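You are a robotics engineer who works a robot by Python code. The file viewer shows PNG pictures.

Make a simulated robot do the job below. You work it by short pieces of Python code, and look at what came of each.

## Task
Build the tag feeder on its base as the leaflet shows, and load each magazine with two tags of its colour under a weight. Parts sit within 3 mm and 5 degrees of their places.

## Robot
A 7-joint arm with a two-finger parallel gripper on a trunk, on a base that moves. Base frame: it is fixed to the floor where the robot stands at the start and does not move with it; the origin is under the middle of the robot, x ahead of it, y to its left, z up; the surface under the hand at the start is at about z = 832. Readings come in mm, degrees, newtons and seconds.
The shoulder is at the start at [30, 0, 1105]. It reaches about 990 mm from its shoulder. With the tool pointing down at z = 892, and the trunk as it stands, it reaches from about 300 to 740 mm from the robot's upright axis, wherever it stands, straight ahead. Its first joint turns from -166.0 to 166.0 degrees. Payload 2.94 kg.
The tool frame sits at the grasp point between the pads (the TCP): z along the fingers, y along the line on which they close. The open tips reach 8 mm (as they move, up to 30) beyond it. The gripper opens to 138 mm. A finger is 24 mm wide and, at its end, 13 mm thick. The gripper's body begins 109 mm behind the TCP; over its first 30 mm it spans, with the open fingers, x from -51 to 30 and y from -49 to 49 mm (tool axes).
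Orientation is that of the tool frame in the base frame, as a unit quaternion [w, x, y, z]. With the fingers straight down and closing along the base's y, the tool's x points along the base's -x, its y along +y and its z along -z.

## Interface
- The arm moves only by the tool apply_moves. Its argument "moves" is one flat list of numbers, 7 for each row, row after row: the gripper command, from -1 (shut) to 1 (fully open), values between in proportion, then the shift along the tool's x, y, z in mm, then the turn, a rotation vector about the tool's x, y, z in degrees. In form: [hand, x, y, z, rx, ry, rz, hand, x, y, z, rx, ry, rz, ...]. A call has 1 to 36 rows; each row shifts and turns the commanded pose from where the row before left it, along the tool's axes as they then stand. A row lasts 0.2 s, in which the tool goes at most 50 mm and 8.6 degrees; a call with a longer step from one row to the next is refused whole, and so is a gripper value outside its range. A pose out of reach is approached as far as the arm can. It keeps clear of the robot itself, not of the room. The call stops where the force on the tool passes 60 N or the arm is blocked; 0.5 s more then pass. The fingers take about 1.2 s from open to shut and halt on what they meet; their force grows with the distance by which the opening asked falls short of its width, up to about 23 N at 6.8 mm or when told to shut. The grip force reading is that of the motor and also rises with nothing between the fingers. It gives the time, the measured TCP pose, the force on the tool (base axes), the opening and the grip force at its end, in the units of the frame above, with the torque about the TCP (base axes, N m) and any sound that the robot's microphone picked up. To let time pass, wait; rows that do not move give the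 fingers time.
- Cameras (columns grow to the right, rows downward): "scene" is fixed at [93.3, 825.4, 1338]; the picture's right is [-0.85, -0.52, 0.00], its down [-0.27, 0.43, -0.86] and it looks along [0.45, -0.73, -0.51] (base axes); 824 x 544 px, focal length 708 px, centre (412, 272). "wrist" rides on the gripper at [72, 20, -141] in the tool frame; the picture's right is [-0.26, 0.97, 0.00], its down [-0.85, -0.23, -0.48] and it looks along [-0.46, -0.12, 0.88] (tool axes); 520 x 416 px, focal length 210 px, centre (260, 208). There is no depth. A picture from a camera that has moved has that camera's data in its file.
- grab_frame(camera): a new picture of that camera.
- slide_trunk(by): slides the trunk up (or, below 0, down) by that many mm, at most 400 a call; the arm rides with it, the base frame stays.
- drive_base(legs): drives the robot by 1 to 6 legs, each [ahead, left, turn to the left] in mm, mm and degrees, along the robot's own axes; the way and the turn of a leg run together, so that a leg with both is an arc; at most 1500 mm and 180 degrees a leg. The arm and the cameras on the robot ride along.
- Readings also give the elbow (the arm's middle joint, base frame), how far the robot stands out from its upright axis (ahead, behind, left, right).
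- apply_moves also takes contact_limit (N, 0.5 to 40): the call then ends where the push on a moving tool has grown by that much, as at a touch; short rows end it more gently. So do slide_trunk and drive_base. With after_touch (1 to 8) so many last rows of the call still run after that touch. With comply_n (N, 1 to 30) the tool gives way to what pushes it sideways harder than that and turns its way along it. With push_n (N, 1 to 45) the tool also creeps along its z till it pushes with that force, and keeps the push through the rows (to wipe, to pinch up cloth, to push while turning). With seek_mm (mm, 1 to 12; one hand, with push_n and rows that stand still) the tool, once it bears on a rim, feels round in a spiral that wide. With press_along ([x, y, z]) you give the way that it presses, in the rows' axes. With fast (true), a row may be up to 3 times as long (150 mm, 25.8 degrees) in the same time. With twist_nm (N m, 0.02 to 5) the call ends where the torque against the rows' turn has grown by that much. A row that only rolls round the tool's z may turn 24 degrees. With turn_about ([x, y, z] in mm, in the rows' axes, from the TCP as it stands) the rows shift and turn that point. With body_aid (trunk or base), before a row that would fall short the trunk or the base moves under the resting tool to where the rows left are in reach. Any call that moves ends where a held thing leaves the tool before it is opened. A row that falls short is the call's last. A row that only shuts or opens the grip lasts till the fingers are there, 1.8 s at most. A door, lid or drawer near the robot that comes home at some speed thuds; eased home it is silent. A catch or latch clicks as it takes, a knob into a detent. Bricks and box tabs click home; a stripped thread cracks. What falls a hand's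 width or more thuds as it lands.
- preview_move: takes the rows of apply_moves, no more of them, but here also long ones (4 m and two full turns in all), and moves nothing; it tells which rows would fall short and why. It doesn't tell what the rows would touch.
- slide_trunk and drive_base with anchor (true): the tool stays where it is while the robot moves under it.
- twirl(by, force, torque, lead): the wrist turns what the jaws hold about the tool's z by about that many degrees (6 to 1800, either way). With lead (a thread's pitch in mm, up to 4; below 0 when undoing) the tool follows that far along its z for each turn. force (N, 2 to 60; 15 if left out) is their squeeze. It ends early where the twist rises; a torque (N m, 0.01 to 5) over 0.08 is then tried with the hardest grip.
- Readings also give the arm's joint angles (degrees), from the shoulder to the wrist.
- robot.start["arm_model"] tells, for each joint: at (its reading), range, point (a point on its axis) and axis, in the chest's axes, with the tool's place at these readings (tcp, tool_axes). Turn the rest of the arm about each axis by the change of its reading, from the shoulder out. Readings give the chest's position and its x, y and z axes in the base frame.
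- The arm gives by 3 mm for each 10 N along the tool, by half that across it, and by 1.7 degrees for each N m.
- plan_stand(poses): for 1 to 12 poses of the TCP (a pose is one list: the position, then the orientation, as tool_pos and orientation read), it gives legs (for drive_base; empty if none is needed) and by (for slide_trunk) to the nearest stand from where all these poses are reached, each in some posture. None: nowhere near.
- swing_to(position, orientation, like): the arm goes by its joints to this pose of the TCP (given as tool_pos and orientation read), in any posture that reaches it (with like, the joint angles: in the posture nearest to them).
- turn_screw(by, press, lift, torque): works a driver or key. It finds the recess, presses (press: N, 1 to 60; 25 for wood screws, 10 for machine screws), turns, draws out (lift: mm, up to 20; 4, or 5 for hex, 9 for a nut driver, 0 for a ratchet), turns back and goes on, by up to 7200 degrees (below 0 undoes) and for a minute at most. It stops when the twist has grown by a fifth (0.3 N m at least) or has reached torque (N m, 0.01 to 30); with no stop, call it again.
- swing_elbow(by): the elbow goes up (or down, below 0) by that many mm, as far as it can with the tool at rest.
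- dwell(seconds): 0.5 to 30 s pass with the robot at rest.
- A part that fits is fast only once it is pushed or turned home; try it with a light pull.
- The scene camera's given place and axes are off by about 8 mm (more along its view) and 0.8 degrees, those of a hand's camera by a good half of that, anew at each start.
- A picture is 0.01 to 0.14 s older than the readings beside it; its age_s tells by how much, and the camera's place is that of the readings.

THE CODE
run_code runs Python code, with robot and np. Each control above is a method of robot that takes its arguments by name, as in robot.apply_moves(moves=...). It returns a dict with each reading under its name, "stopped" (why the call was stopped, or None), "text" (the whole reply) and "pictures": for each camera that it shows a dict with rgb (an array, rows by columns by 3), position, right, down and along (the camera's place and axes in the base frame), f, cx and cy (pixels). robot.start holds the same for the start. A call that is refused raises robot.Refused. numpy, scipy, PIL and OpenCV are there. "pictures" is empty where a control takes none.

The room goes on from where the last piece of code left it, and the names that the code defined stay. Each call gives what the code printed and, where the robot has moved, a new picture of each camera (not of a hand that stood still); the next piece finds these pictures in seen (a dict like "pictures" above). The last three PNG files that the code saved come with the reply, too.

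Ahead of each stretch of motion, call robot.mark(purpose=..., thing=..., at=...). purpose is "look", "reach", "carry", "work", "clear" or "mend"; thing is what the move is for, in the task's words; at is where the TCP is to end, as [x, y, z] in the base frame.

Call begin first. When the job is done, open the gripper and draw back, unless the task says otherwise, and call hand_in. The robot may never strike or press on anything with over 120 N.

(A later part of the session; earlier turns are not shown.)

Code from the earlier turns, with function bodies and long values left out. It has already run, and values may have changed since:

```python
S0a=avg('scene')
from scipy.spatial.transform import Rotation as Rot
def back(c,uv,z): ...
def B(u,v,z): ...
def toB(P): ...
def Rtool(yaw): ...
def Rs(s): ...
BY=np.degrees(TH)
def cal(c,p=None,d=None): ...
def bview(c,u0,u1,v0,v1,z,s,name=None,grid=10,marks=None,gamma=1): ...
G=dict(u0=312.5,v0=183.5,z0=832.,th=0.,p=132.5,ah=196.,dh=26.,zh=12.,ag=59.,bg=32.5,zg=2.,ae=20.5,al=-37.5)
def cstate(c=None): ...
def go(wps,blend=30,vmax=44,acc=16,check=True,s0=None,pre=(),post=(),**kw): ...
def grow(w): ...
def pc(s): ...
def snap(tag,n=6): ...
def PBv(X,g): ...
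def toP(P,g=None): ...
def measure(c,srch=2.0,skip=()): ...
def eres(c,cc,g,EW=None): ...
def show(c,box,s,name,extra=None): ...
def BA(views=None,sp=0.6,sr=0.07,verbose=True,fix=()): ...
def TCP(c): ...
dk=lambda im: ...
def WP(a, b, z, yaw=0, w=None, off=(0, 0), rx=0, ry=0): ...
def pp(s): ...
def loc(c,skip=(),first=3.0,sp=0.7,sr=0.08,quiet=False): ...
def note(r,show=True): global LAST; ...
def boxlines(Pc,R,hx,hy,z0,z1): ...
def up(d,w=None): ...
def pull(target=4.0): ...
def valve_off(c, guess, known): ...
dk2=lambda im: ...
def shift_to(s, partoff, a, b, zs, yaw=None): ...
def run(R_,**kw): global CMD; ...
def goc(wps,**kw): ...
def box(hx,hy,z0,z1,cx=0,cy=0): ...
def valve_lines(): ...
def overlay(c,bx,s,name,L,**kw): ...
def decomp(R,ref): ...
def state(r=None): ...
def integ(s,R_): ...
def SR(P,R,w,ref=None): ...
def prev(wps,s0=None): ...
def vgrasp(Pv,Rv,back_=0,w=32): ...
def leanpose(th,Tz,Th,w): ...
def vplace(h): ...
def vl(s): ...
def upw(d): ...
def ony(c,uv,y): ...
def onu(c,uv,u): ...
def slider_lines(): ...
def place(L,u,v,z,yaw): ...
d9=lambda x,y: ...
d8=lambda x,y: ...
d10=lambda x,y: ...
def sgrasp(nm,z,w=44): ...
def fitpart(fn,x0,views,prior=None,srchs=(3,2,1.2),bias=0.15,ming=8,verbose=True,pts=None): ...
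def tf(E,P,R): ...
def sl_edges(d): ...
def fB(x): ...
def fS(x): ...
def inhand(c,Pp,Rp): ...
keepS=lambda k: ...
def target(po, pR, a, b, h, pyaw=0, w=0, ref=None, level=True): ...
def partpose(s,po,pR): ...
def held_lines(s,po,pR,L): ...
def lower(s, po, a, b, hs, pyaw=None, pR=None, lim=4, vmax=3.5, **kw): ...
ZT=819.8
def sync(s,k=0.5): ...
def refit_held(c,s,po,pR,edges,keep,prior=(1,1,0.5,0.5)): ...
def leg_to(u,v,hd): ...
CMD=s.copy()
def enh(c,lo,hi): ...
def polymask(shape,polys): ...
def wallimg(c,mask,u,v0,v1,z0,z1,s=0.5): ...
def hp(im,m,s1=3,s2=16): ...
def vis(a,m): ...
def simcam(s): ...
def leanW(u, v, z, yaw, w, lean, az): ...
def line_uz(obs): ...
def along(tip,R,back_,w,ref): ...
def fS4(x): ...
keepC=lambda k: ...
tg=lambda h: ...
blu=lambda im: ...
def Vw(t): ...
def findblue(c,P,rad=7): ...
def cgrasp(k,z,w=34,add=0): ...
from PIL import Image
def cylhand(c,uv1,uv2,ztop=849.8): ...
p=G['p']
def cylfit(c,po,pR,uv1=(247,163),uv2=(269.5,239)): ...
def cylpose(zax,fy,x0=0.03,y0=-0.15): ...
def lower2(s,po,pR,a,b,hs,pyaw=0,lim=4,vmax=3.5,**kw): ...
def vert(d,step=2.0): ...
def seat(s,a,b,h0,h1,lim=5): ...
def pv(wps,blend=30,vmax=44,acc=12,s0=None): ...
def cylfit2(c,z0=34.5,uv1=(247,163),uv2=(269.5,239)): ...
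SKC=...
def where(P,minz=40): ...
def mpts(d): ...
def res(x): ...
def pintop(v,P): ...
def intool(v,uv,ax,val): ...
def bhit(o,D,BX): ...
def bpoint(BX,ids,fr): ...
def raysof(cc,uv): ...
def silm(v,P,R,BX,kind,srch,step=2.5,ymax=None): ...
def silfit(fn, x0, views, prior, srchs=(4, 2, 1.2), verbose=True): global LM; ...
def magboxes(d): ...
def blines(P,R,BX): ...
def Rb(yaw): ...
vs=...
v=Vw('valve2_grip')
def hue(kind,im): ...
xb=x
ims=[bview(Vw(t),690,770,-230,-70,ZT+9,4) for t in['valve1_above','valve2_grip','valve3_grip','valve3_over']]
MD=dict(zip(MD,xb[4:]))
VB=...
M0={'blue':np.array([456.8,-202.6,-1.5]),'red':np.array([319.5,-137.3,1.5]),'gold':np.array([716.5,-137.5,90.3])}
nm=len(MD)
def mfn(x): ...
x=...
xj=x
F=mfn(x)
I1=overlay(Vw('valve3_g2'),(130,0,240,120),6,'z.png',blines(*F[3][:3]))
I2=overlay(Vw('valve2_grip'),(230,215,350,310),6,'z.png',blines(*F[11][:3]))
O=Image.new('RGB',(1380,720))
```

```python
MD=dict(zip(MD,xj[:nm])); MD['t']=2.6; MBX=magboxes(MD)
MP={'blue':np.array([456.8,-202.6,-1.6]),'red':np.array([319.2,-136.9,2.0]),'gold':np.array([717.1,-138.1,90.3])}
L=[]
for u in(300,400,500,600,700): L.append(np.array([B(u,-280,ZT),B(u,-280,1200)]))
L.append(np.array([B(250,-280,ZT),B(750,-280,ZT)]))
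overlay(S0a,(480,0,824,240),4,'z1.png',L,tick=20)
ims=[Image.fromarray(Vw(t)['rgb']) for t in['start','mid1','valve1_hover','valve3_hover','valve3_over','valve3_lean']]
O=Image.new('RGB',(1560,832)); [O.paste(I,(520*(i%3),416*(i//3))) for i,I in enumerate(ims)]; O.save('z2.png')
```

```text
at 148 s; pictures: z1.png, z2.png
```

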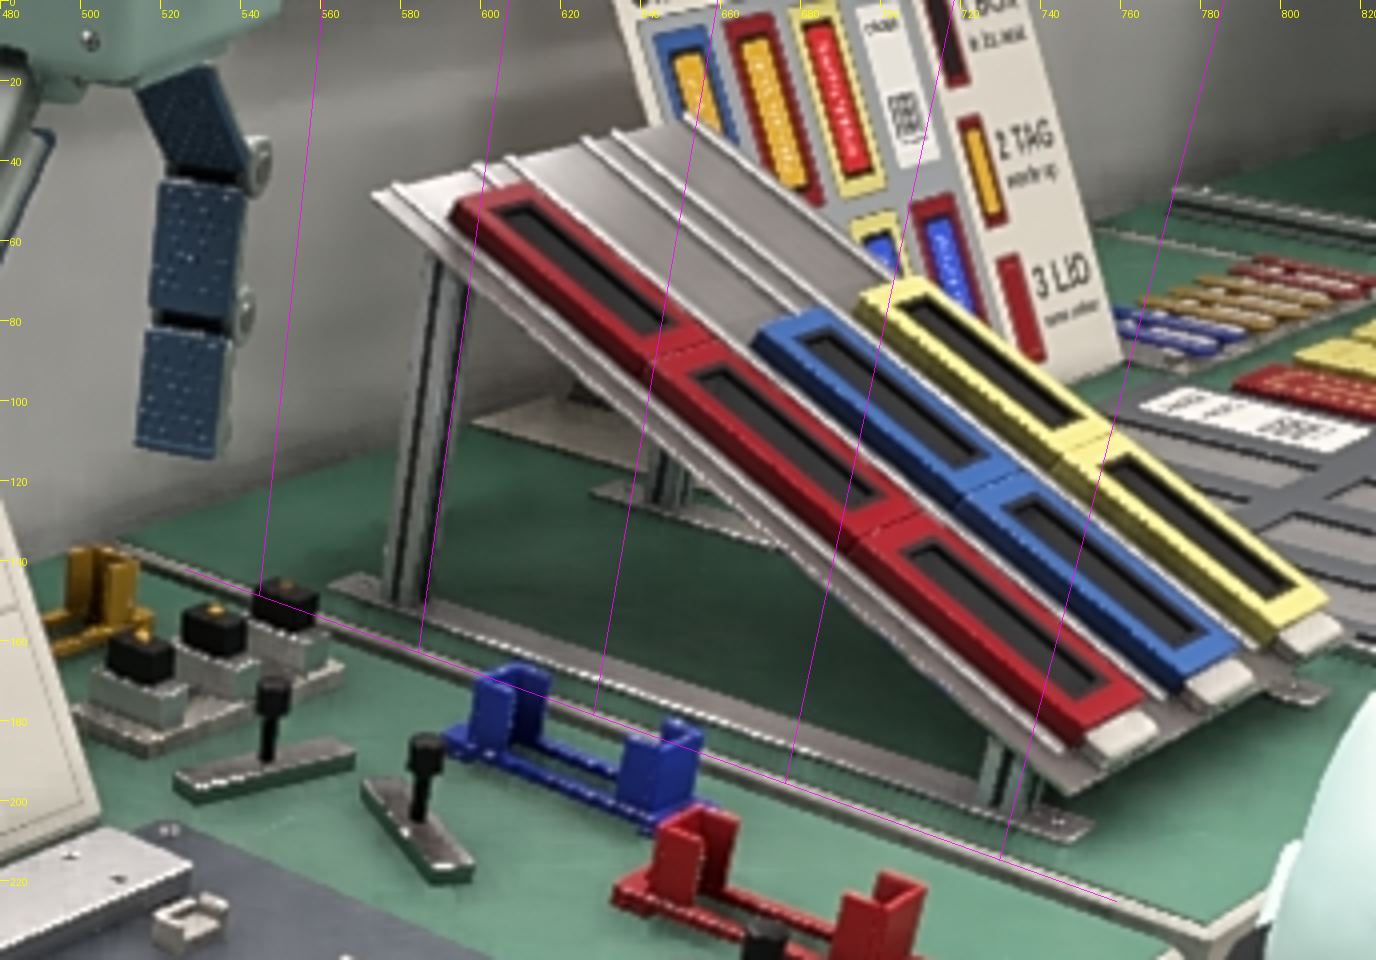

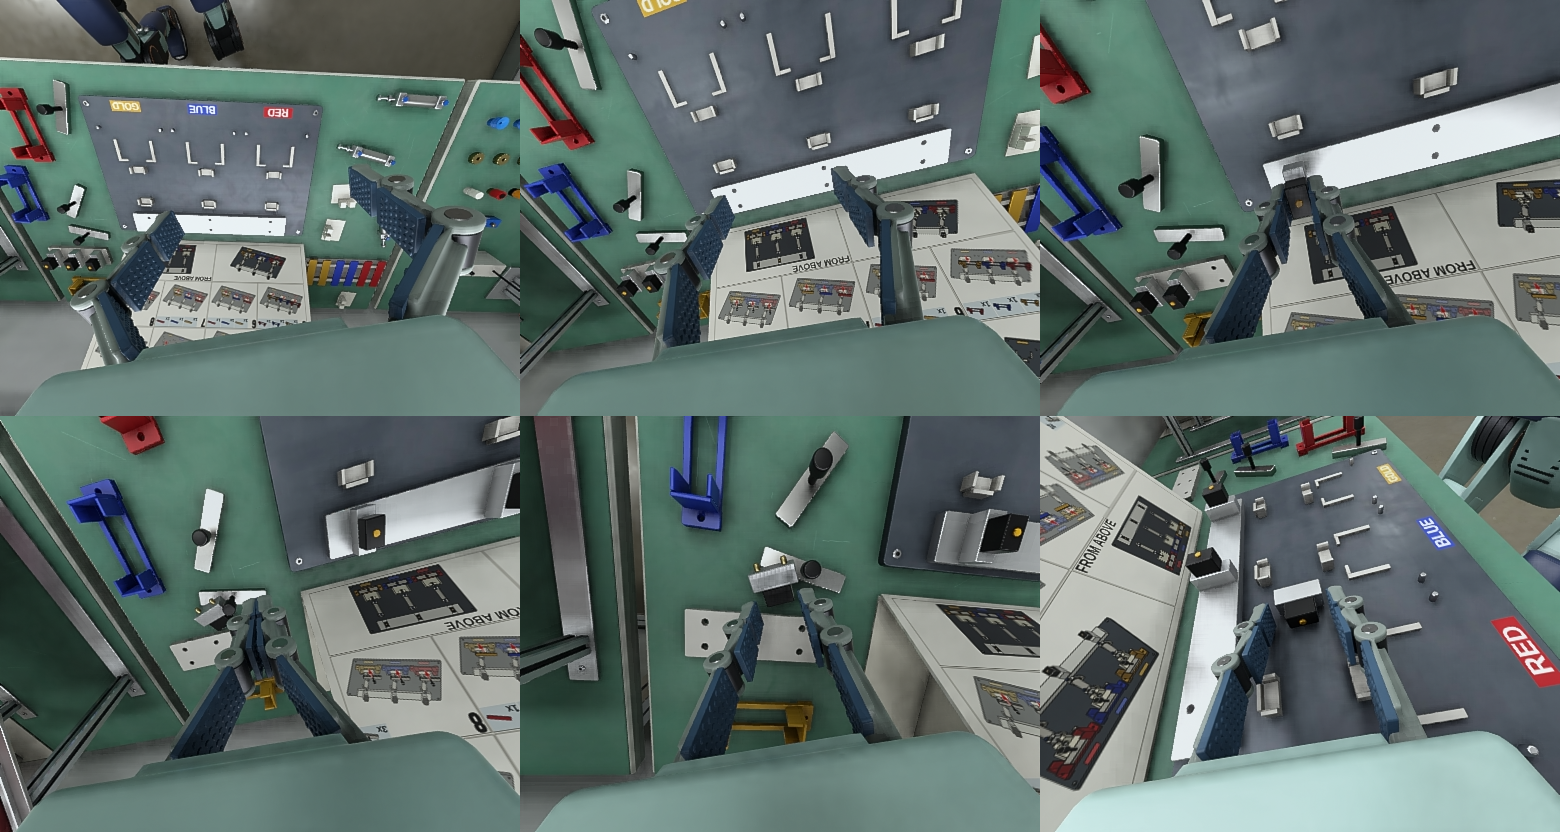

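```python
print('upright',toB(back(cal(S0a),np.array([581,149.]),ZT+4)))
def mgrasp(k,yaw,lean=0,w=114,bk=0,hc=28):
    u,v,_=MP[k]; R=Rtool(yaw+BY)*Rot.from_euler('y',lean,degrees=True)
    return SR(B(u,v,ZT+hc)-R.apply([0,0,9+bk]),R,w,yaw+BY)
Tg=mgrasp('gold',0.3,-15); print(pc(Tg),toB(Rs(Tg).apply([0,0,1])))
a0=CMD.copy(); a0[2]=940; a0[6]=34
m=mgrasp('gold',0.3,-15); m[:3]=B(550,-138,945)
T1=mgrasp('gold',0.3,-15,bk=60)
print(pc(T1)); print(pv([a0,m,T1,Tg],[30,70,30]))
```

```text
upright [ 646.41 -327.86  823.8 ]
[ 714.77 -138.11  856.49    0.3    -0.    -15.    114.  ] [ 0.26  0.   -0.97]
[ 699.24 -138.19  914.45    0.3    -0.    -15.    114.  ]
(21, 'every row is in reach')
at 148 s; pictures: scene, wrist
```

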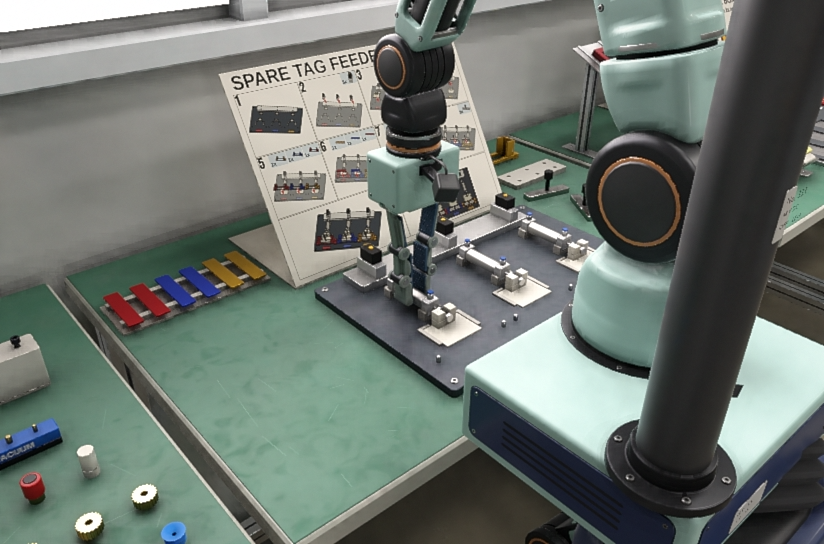

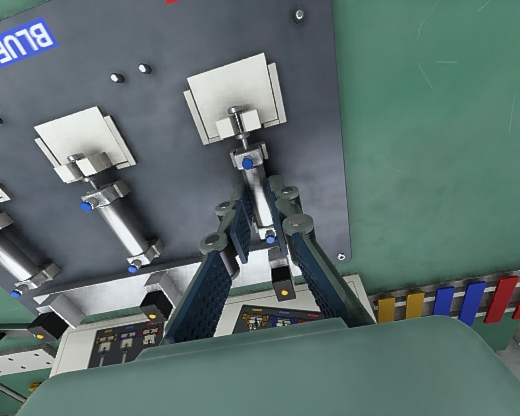

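```python
robot.mark(purpose='clear',thing='cylinder',at=[float(x) for x in CMD[:3]+[0,0,50]])
r=run([grow(34)])
robot.mark(purpose='reach',thing='gold magazine',at=[float(x) for x in Tg[:3]])
r=goc([a0,m,T1,Tg],blend=[30,70,30],vmax=44,acc=12)
c=snap('gold_open'); s=cstate(c)
def magfit(c,k,x0=None,prior=(2,2,1.5,0.7),srchs=(4,2,1.2)):
    fn=lambda x:[(B(x[0],x[1],x[3]),Rb(x[2]),MBX,k)]
    x=silfit(fn,list(MP[k])+[ZT] if x0 is None else x0,[(c,0)],prior,srchs); return x,fn(x)[0]
x,F=magfit(c,'gold'); po,pR=inhand(c,F[0],F[1]); print(po,pR.as_euler('xyz',degrees=True))
overlay(c,(150,110,400,290),5,'z.png',blines(*F[:3]))
```

```text
t=148.7 uvz [420.09 317.49 873.6 ] yaw 0.16 tilt [-0.11  0.02] w 34.0 gf 0.1 F [-0.35 -0.21  0.5 ] T [-0.02  0.04  0.03] J [ -1.  15.   0. 138.  -0.  27.   2.] stop: None
    mean force [-0.38, -0.41, -1.01]
   cmd [420.41 316.64 874.     0.33   0.    -0.  ] meas-cmd [-0.32  0.85 -0.4  -0.16 -0.11  0.02]
t=153.3 uvz [ 714.38 -137.06  854.2 ] yaw 0.01 tilt [ -0.05 -14.87] w 113.4 gf 0.2 F [ 0.24  0.91 -0.4 ] T [-0.01  0.01 -0.01] J [ 38.  72.  -7.  34.  18.  63. -46.] stop: None
   cmd [ 714.77 -138.11  856.49    0.3    -0.    -15.  ] meas-cmd [-0.39  1.05 -2.29 -0.29 -0.05  0.13]
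fit [ 717.62 -138.2    90.19  819.53] 
 sd [0.11 0.05 0.09 0.12] [('gold_open', 116, 0.25)]
[ 5.99 -1.6  34.77] [-165.12   -0.02   89.88]
at 153 s; pictures: scene, wrist, z.png
```

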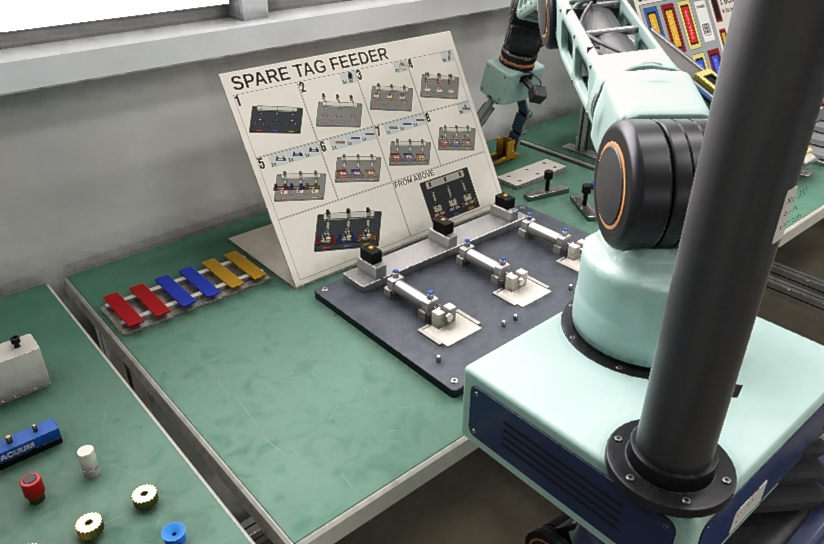

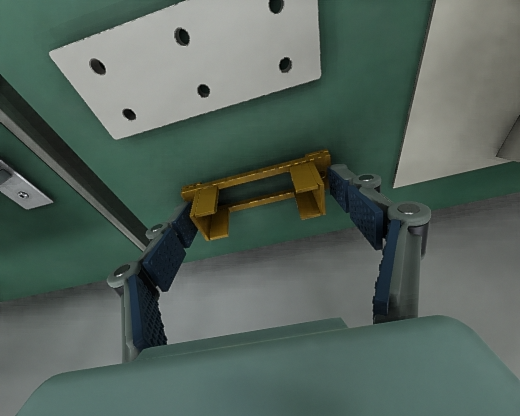

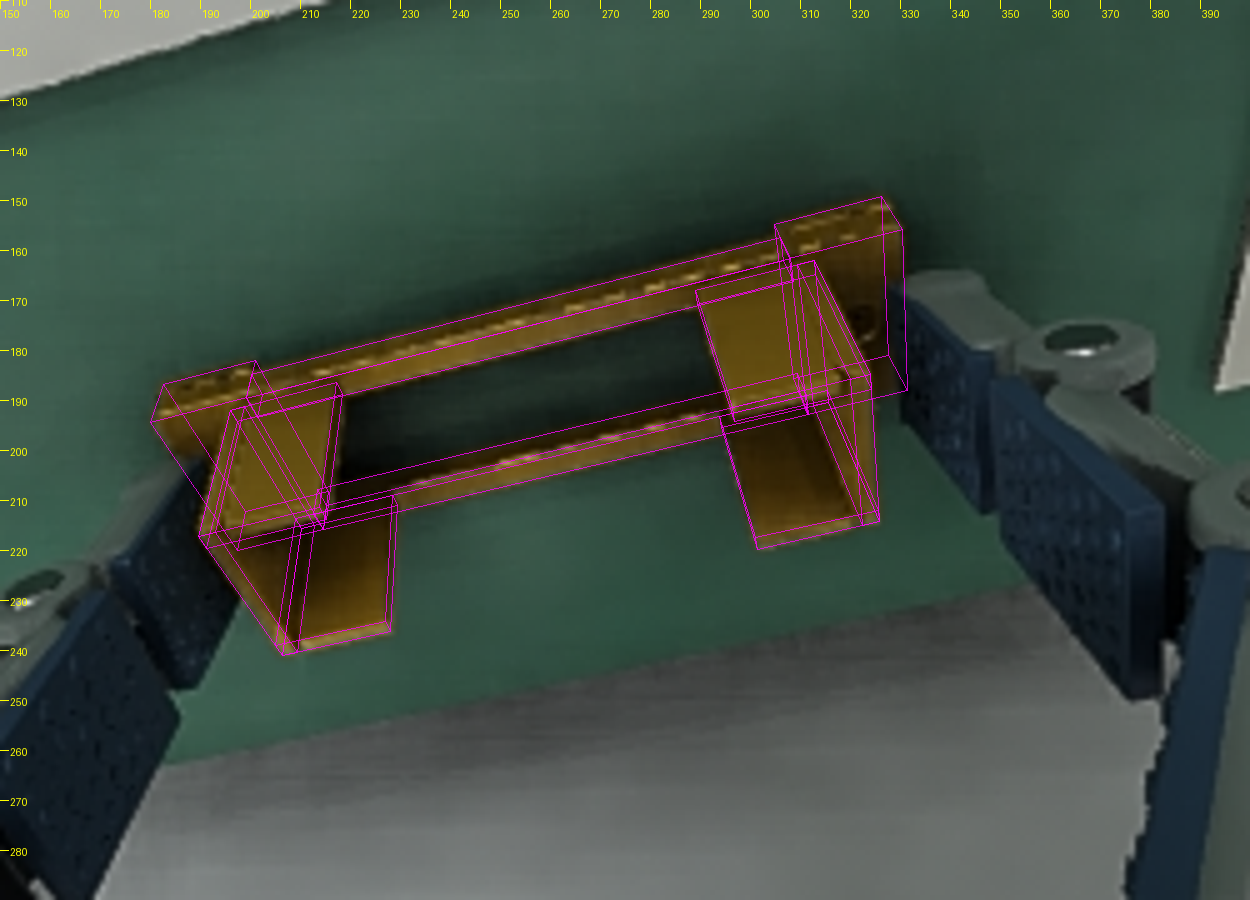

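```python
print(intool(c,(331,168),1,56.7),intool(c,(331,168),0,12),intool(c,(331,194),1,56.7))
r=run([[107/69-1,*(np.array([0,-1.2,0])+Rs(CMD).inv().apply([0,0,1.8]))[:3],0,0,0],grow(70)])
c=snap('gold_grip'); s=cstate(c)
x,F=magfit(c,'gold'); po,pR=inhand(c,F[0],F[1]); print(po,pR.as_euler('xyz',degrees=True))
overlay(c,(150,110,400,290),5,'z.png',blines(*F[:3]))
```

```text
[14.7  56.7   6.57] [12.   58.46 13.43] [-10.53  56.7   15.24]
t=154.0 uvz [ 714.98 -136.98  856.1 ] yaw 0.12 tilt [ -0.04 -14.88] w 98.3 gf 22.6 F [0.52 0.69 1.1 ] T [ 0.04  0.02 -0.01] J [ 38.  73.  -7.  33.  18.  64. -46.] stop: None
   cmd [ 714.78 -139.31  858.29    0.3    -0.    -15.  ] meas-cmd [ 0.2   2.33 -2.19 -0.18 -0.04  0.12]
fit [ 718.22 -137.45   90.21  819.48] 
 sd [0.11 0.05 0.09 0.12] [('gold_grip', 115, 0.25)]
[ 6.44 -0.17 36.42] [-165.09   -0.01   89.94]
at 154 s; pictures: scene, wrist, z.png
```

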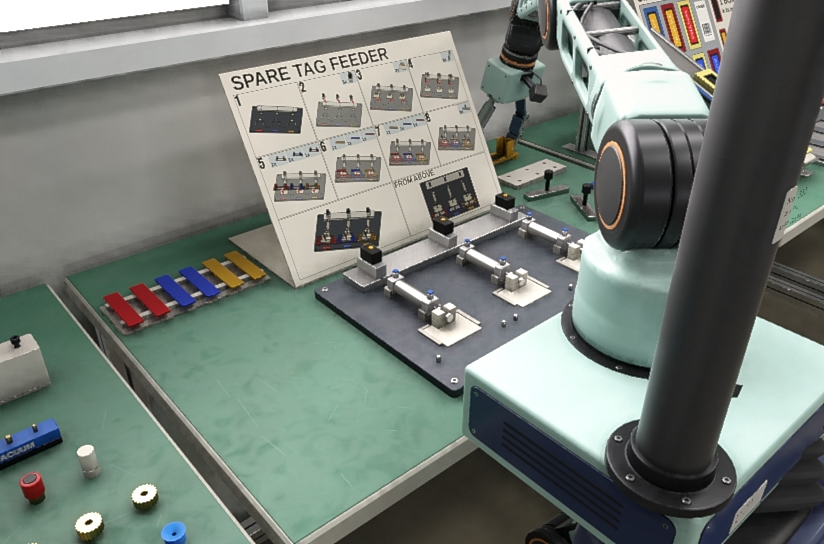

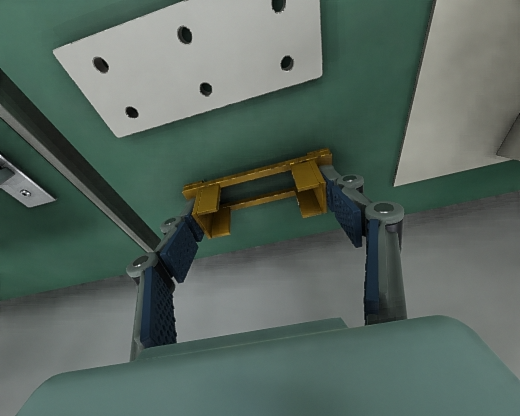

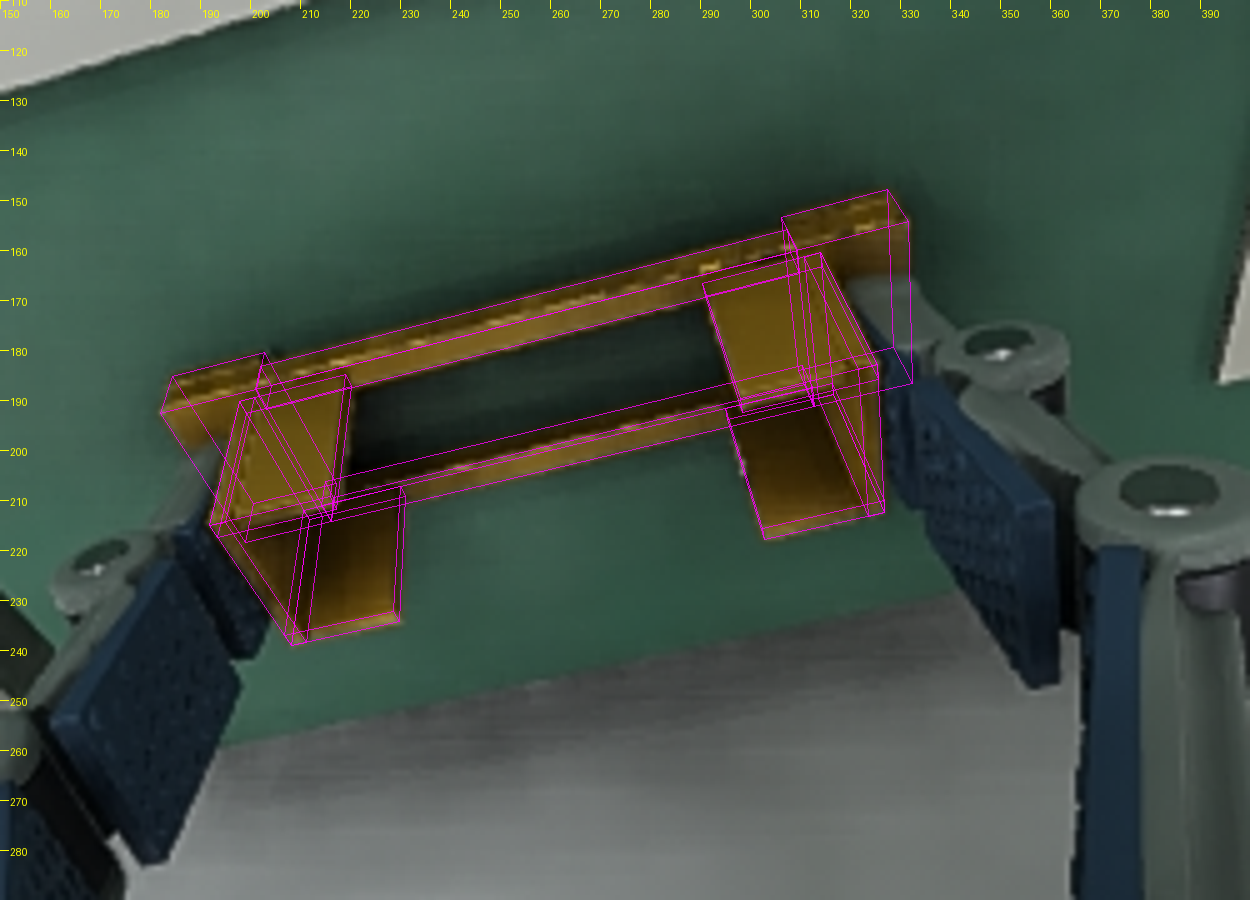

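```python
AP=0.83; BO=-0.12
T=target(po,pR,AP,-p+BO,13,90,70,ref=BY,level=False); print(pc(T))
a0=CMD.copy(); a0[:3]+=B(-5,0,68)
m=a0.copy(); m[:3]=B(545,-135,950)
T1=T.copy(); T1[2]=945
n,t=pv([a0,m,T1,T],[30,70,28],36,9); print(n,t)
if 'every row' in t:
    robot.mark(purpose='carry',thing='gold magazine',at=[float(x) for x in T[:3]-[0,0,13]])
    r=goc([a0,m,T1,T],blend=[30,70,28],vmax=36,acc=9)
    c=snap('gold_hover'); s=loc(c,skip=SKC,first=4,sp=1.5); print(partpose(s,po,pR))
    show(c,(100,60,420,280),4,'z.png',extra=blines(s[:3]+Rs(s).apply(po),Rs(s)*pR,MBX))
```

```text
[308.44  52.41 881.72   0.11  -0.02 -14.91  70.  ]
21 every row is in reach
t=158.6 uvz [307.2   53.79 880.7 ] yaw 0.26 tilt [ -0.13 -14.85] w 98.3 gf 22.7 F [ 0.41 -0.29 -1.2 ] T [-0.02  0.02 -0.02] J [ 59.  13.  -4. 143.  40.  22. -99.] stop: None
   cmd [308.44  52.41 881.72   0.11  -0.02 -14.91] meas-cmd [-1.23  1.38 -1.02  0.15 -0.11  0.06]
loc gold_hover n 86 0 med 0.14 d [-0.22  0.37  0.21 -0.    0.02 -0.01] sd [0.15 0.19 0.18] plate pose [  -4.52 -130.41  881.39    0.     -0.13  -14.77   70.  ]
[  -1.45 -130.5    12.66   90.08   -0.11    0.13]
at 159 s; pictures: scene, wrist, z.png
```

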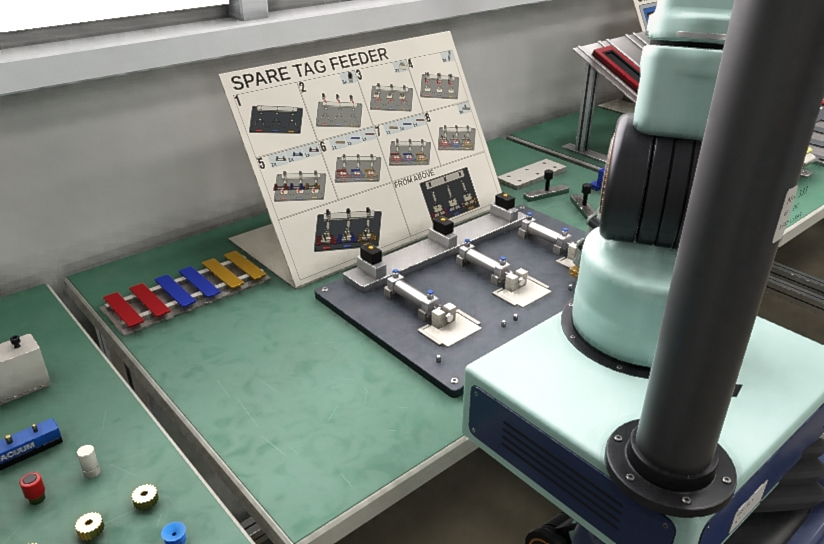

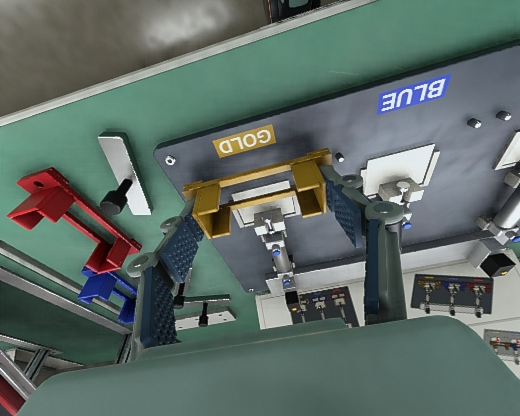

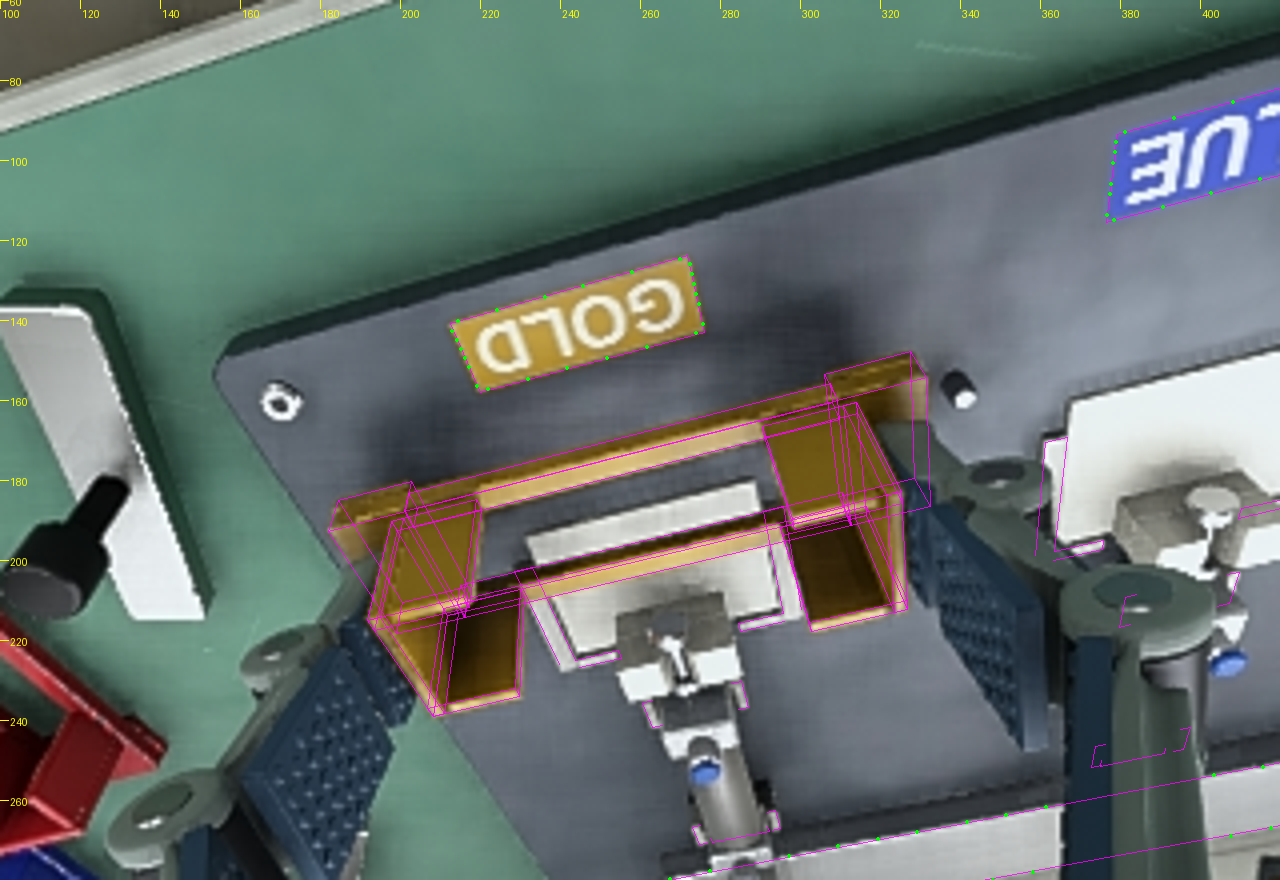

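```python
def heldfit(c,s,po,pR,BX,kind,prior=(.7,.7,.5,.7,.7,.5),srchs=(2,1.2)):
    R=Rs(s)
    fn=lambda x:[(s[:3]+R.apply(po+x[:3]),R*pR*Rot.from_rotvec(x[3:],degrees=True),BX,kind)]
    x=silfit(fn,[0]*6,[(c,0)],prior,srchs); return po+x[:3],pR*Rot.from_rotvec(x[3:],degrees=True)
def pincheck(c):
    for k in(-1,0,1):
        for sg in(-1,1):
            P=PBv([AP,k*p+sg*55-0.22,7.05],G); q=pintop(c,P)
            if q is not None and 0.55<q[1]<1.6: print('pin',k,sg,toP(back(cal(c),q[0],P[2]))[:2]-toP(P)[:2],round(q[1],2))
po2,pR2=heldfit(c,s,po,pR,MBX,'gold'); print(partpose(s,po2,pR2)); pincheck(c)
def seatm(s,a,b,hs,pyaw=90,lim=4,k=0.75,vmax=2.5,**kw):
    cur=partpose(s,po,pR); t=s.copy(); t[3]+=(pyaw-cur[3])*0.8
    d=PBv([a,b,0],G)-(t[:3]+Rs(t).apply(po)); d[2]=0; t[:3]+=d*k; wps=[]
    for h in hs: q=t.copy(); q[2]+=h-cur[2]; wps.append(q)
    print('shift',toB(d*k)[:2]); return go(wps,s0=s,blend=1,vmax=vmax,acc=3,contact_limit=lim,**kw)
r=seatm(s,AP,-p+BO,[11.5,8.7])
c=snap('gold_set'); s=loc(c,skip=SKC,first=3,sp=1.5); print(partpose(s,po,pR)); pincheck(c)
```

```text
fit [-0.15  0.14  0.41 -1.4  -0.2   0.08] 
 sd [0.1  0.09 0.2  0.32 0.22 0.15] [('gold_hover', 116, 0.22)]
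[  -1.2  -130.35   12.3    90.16   -0.31   -1.27]
pin 0 -1 [0.22 0.4 ] 0.62
pin 0 1 [-0.04  0.51] 1.09
pin 1 -1 [0.17 0.51] 0.93
shift [ 1.72 -1.23]
t=159.4 uvz [309.22  52.01 877.8 ] yaw 0.14 tilt [ -0.04 -14.86] w 98.3 gf 22.9 F [-0.04 -0.54 -1.  ] T [-0.04  0.01  0.  ] J [  59.   13.   -3.  143.   40.   22. -100.] stop: None
   cmd [310.16  51.17 877.77   0.04  -0.02 -14.91] meas-cmd [-0.94  0.84  0.03  0.1  -0.01  0.04]
loc gold_set n 88 0 med 0.16 d [-0.61  0.42  0.49 -0.1   0.02 -0.02] sd [0.15 0.21 0.17] plate pose [  -2.41 -132.79  878.66   -0.08   -0.03  -14.82   70.  ]
[   0.68 -132.94    9.93   89.98   -0.01    0.09]
pin 0 -1 [0.37 0.36] 0.66
pin 0 1 [0.16 0.58] 0.88
at 159 s; pictures: scene, wrist
```

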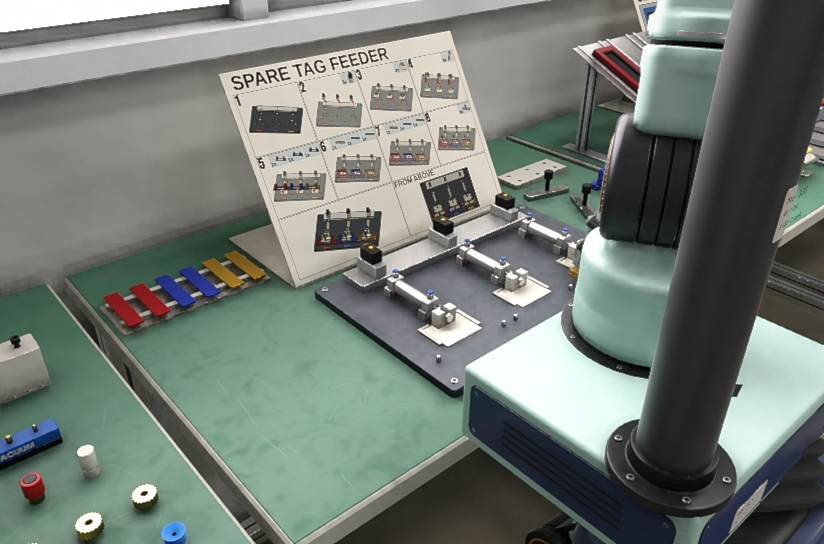

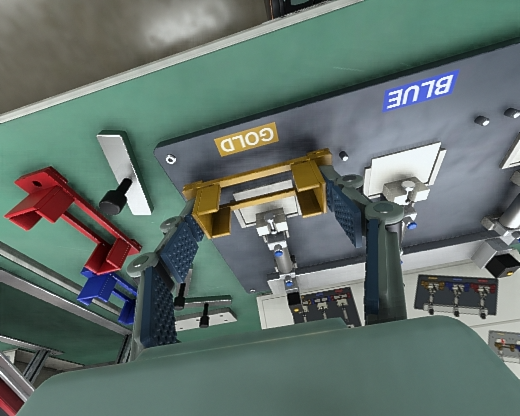

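```python
r=seatm(s,AP-0.1,-p,[8.5,-2.5],lim=5,k=0.8,vmax=2.2)
c=snap('gold_set2'); s=loc(c,skip=SKC,first=3,sp=1.5); print(partpose(s,po,pR)); pincheck(c)
po2,pR2=heldfit(c,s,po,pR,MBX,'gold'); print(partpose(s,po2,pR2))
show(c,(100,60,420,280),4,'z.png')
```

```text
shift [0.03 0.73]
t=161.2 uvz [309.18  53.15 868.6 ] yaw 0.14 tilt [ -0.   -14.64] w 98.3 gf 23.0 F [-4.17  0.27  0.1 ] T [-0.11  0.11  0.03] J [  60.   15.   -2.  143.   43.   20. -102.] stop: stopped in row 7: the force on the tool changed by as much as was asked; the commanded pose now lies on the row's line, as far along as the tool got
   cmd [310.21  51.9  868.9    0.06  -0.02 -14.91] meas-cmd [-1.03  1.25 -0.3   0.08  0.02  0.27]
loc gold_set2 n 81 0 med 0.19 d [-1.   -0.04  0.59 -0.1  -0.02  0.02] sd [0.15 0.22 0.17] plate pose [  -2.66 -131.54  869.1    -0.02    0.06  -14.68   70.  ]
[   0.35 -131.75    0.36   90.03    0.08    0.23]
pin 0 -1 [0.22 0.59] 0.62
pin 0 1 [0.09 0.58] 0.89
fit [-0.08 -0.03  0.48 -1.73  0.07  0.07] 
 sd [0.12 0.13 0.24 0.44 0.31 0.2 ] [('gold_set2', 107, 0.26)]
[   0.55 -131.78   -0.08   90.1     0.14   -1.5 ]
at 161 s; pictures: scene, wrist, z.png
```

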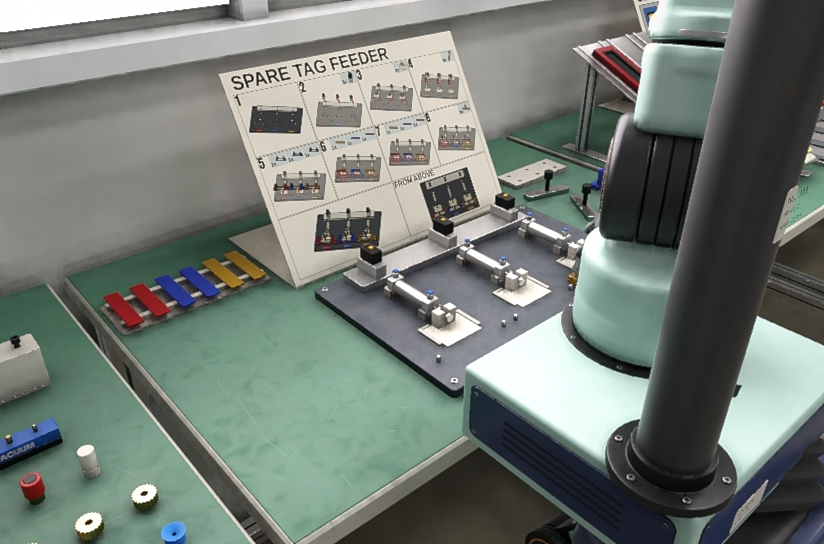

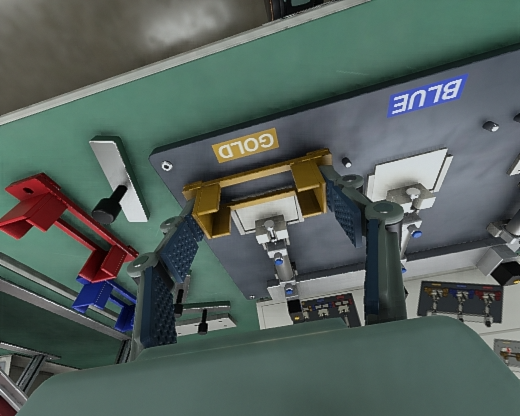

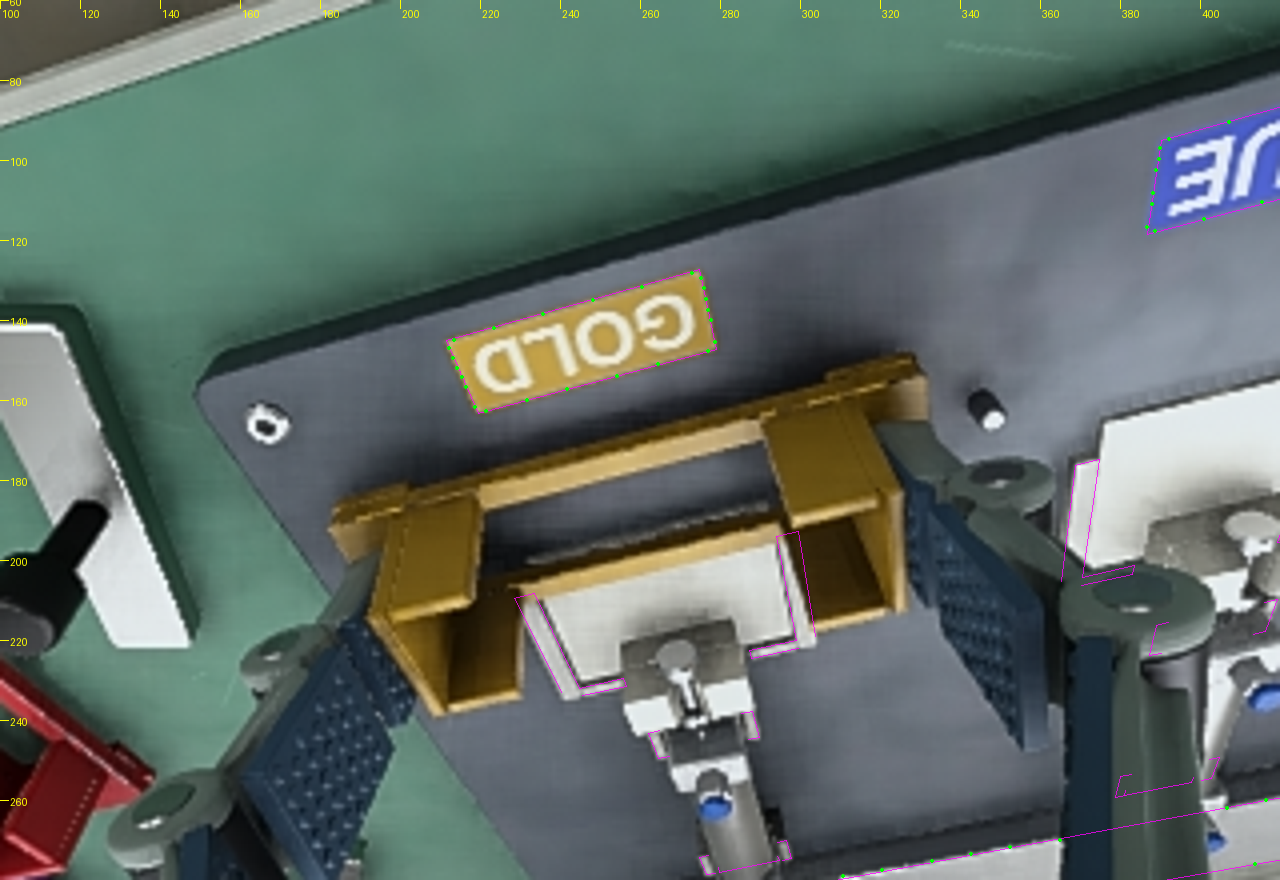

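```python
robot.mark(purpose='work',thing='gold magazine',at=[float(x) for x in s[:3]])
dn=Rs(CMD).inv().apply([0,0,-1])
r=run([grow(70)]*4,push_n=18,press_along=[float(x) for x in dn])
print(r['text'][:900])
c=snap('gold_push'); s=loc(c,skip=SKC,first=3,sp=1.5); print(partpose(s,po,pR))
po2,pR2=heldfit(c,s,po,pR,MBX,'gold'); print(partpose(s,po2,pR2))
```

```text
t=162.3 uvz [308.96  53.18 868.3 ] yaw 0.12 tilt [ -0.05 -14.99] w 98.3 gf 22.7 F [-4.78  1.23 15.8 ] T [-0.03 -0.02 -0.01] J [  61.   15.   -2.  143.   44.   20. -104.] stop: None
    mean force [-3.4, 1.98, 15.19]
   cmd [310.21  51.9  861.68   0.06  -0.02 -14.91] meas-cmd [-1.25  1.29  6.62  0.07 -0.03 -0.08]
time_s: 162.3
tool_pos: [310.8, -41.1, 868.3]
orientation: [0.129, 0.148, 0.98, -0.019]
ft_force: [-4.2, 2.6, 15.8]
mean force: [-3.4, 1.98, 15.19]
torque: [-0.03, -0.01, -0.01]
width: 98.3
grip_force: 22.7
joint angles: [61.2, 15.3, -1.5, 143.2, 43.9, 19.9, -103.7]
elbow: [219.2, 137.8, 1442.3]
joints allow a turn about the tool's z of: [300.0, -180.0]
trunk travel left (down, up): [-325.0, 129.0]
robot x, y, heading: [161.9, 272.8, -16.9]
stands out: [283.0, 283.0, 283.0, 328.0]
chest position: [161.3, 271.0, 1105.1]
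chest axes: [[0.9566, -0.2913, 0.0009], [0.2913, 0.9566, -0.0007], [-0.0007, 0.001, 1.0]]
loc gold_push n 82 0 med 0.12 d [-0.44 -0.29  0.28 -0.03  0.   -0.03] sd [0.15 0.18 0.16] plate pose [  -2.83 -131.63  868.76   -0.05    0.01  -15.01   70.  ]
[   0.38 -131.81    0.04   90.01    0.03   -0.1 ]
fit [-0.12  0.01  0.41 -1.64  0.11  0.06] 
 sd [0.11 0.1  0.2  0.37 0.25 0.17] [('gold_push', 108, 0.19)]
[   0.61 -131.8    -0.32   90.07    0.14   -1.74]
at 162 s; pictures: scene, wrist
```

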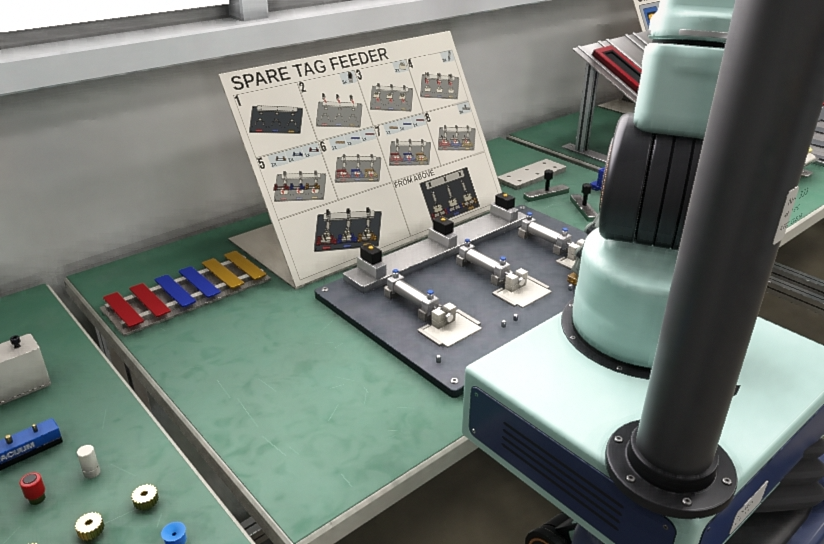

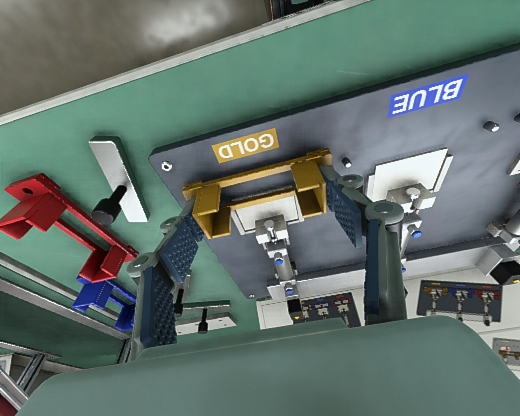

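```python
r=run([grow(70)]*4,push_n=30,press_along=[float(x) for x in dn])
z0=r['tool_pos'][2]; Fz=r['mean force'][2]; print('Fz',Fz)
rise=Fz/2.5+1.3
r=run([upw(rise*0.45),upw(rise*0.35),upw(rise*0.2),grow(70),grow(70)])
c=snap('gold_pull'); s=loc(c,skip=SKC,first=3,sp=1.5); print(partpose(s,po,pR))
po2,pR2=heldfit(c,s,po,pR,MBX,'gold'); print(partpose(s,po2,pR2))
```

```text
t=163.4 uvz [309.37  52.89 868.9 ] yaw 0.12 tilt [ -0.05 -14.99] w 98.3 gf 23.2 F [-2.47  1.22 29.2 ] T [0.07 0.05 0.09] J [  61.   15.   -1.  143.   44.   20. -104.] stop: None
    mean force [-2.04, 2.97, 27.97]
   cmd [310.21  51.9  857.66   0.06  -0.02 -14.91] meas-cmd [-0.85  0.99 11.24  0.07 -0.03 -0.08]
Fz 27.97
t=164.5 uvz [309.52  52.73 871.3 ] yaw 0.14 tilt [ -0.   -14.64] w 98.3 gf 22.6 F [-2.92 -2.06 -1.8 ] T [-0.09  0.09  0.04] J [  60.   15.   -2.  143.   42.   20. -102.] stop: None
    mean force [-3.26, -0.59, -2.29]
   cmd [310.21  51.9  870.15   0.06  -0.02 -14.91] meas-cmd [-0.69  0.83  1.15  0.08  0.02  0.27]
loc gold_pull n 83 0 med 0.19 d [-0.92  0.59  0.05 -0.12  0.    0.  ] sd [0.16 0.23 0.17] plate pose [  -2.58 -131.52  871.01   -0.04    0.09  -14.65   70.  ]
[   0.4  -131.75    2.27   90.01    0.11    0.26]
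fit [-0.18  0.11  0.22 -1.57 -0.28  0.3 ] 
 sd [0.1  0.11 0.2  0.35 0.26 0.17] [('gold_pull', 113, 0.2)]
[   0.63 -131.64    2.11   90.31   -0.17   -1.32]
at 165 s; pictures: scene, wrist
```

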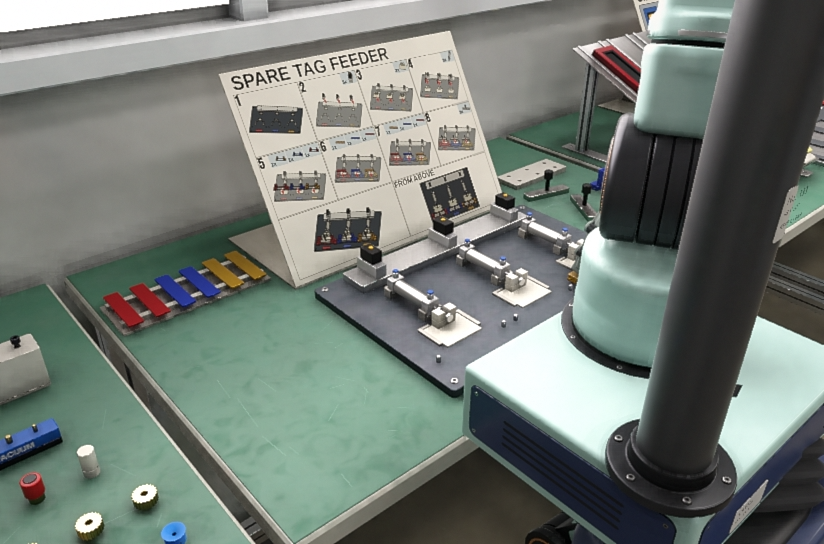

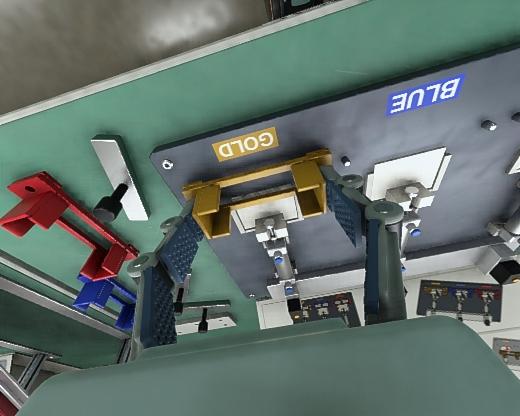

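```python
t=CMD.copy(); t[:3]+=B(-0.7,0,-5)
r=goc([t],vmax=2,acc=3,contact_limit=5)
c=snap('gold_down'); s=loc(c,skip=SKC,first=3,sp=1.5); print(partpose(s,po,pR))
if partpose(s,po,pR)[2]<0.7:
    robot.mark(purpose='clear',thing='gold magazine',at=[float(x) for x in s[:3]+[0,0,65]])
    r=run([grow(114)])
    t=CMD.copy(); t[2]+=66; t[0]+=5
    r=goc([t],vmax=36,acc=12)
    c=snap('gold_clear'); s=loc(c,skip=SKC,first=3,sp=1.5)
    def magonbase(c,k,kind):
        fn=lambda x:[(PBv([x[0],k*p+x[1],x[2]],G),Rb(90+G['th']+x[3]),MBX,kind)]
        x=silfit(fn,[AP,0,0,0],[(c,0)],[1.5,1.5,1.5,1],(2.5,1.2)); return fn(x)[0]
    F=magonbase(c,-1,'gold'); show(c,(140,70,380,250),5,'z.png',extra=blines(*F[:3]))
```

```text
t=165.8 uvz [309.51  53.77 867.7 ] yaw 0.03 tilt [ -0.03 -14.75] w 98.3 gf 22.6 F [-0.46  0.8  -0.5 ] T [-0.02 -0.02  0.01] J [  61.   15.   -2.  143.   44.   20. -103.] stop: stopped in row 3: the force on the tool changed by as much as was asked; the commanded pose now lies on the row's line, as far along as the tool got
   cmd [309.51  51.9  868.     0.06  -0.02 -14.91] meas-cmd [-0.    1.88 -0.3  -0.03 -0.01  0.16]
loc gold_down n 84 0 med 0.17 d [-1.03 -0.39  0.62 -0.06  0.01  0.1 ] sd [0.14 0.2  0.16] plate pose [  -2.76 -131.59  868.6    -0.04   -0.01  -14.81   70.  ]
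[   0.33 -131.76   -0.13   90.02    0.01    0.1 ]
t=166.4 uvz [309.48  53.87 867.7 ] yaw 0.03 tilt [ -0.03 -14.75] w 114.1 gf 0.1 F [ 0.08 -0.92  0.2 ] T [ 0.01 -0.01 -0.01] J [  61.   15.   -2.  143.   44.   20. -103.] stop: None
    mean force [0.11, -0.08, 0.35]
   cmd [309.51  51.9  868.     0.06  -0.02 -14.91] meas-cmd [-0.03  1.97 -0.3  -0.03 -0.01  0.16]
t=167.9 uvz [313.37  55.18 932.4 ] yaw 0.03 tilt [ -0.03 -14.75] w 114.1 gf 0.0 F [ 0.18 -0.26  0.1 ] T [-0.01 -0.04 -0.01] J [ 54.   4.  -7. 141.  27.  31. -84.] stop: None
   cmd [314.29  53.39 934.     0.06  -0.02 -14.91] meas-cmd [-0.92  1.8  -1.6  -0.03 -0.01  0.16]
loc gold_clear n 101 0 med 0.15 d [-0.27  0.6   0.94 -0.03 -0.02  0.02] sd [0.18 0.23 0.21] plate pose [   2.17 -129.39  933.4    -0.07   -0.06  -14.79  114.  ]
fit [0.37 0.31 0.34 0.16] 
 sd [0.15 0.09 0.3  0.12] [('gold_clear', 93, 0.28)]
at 168 s; pictures: scene, wrist, z.png
```

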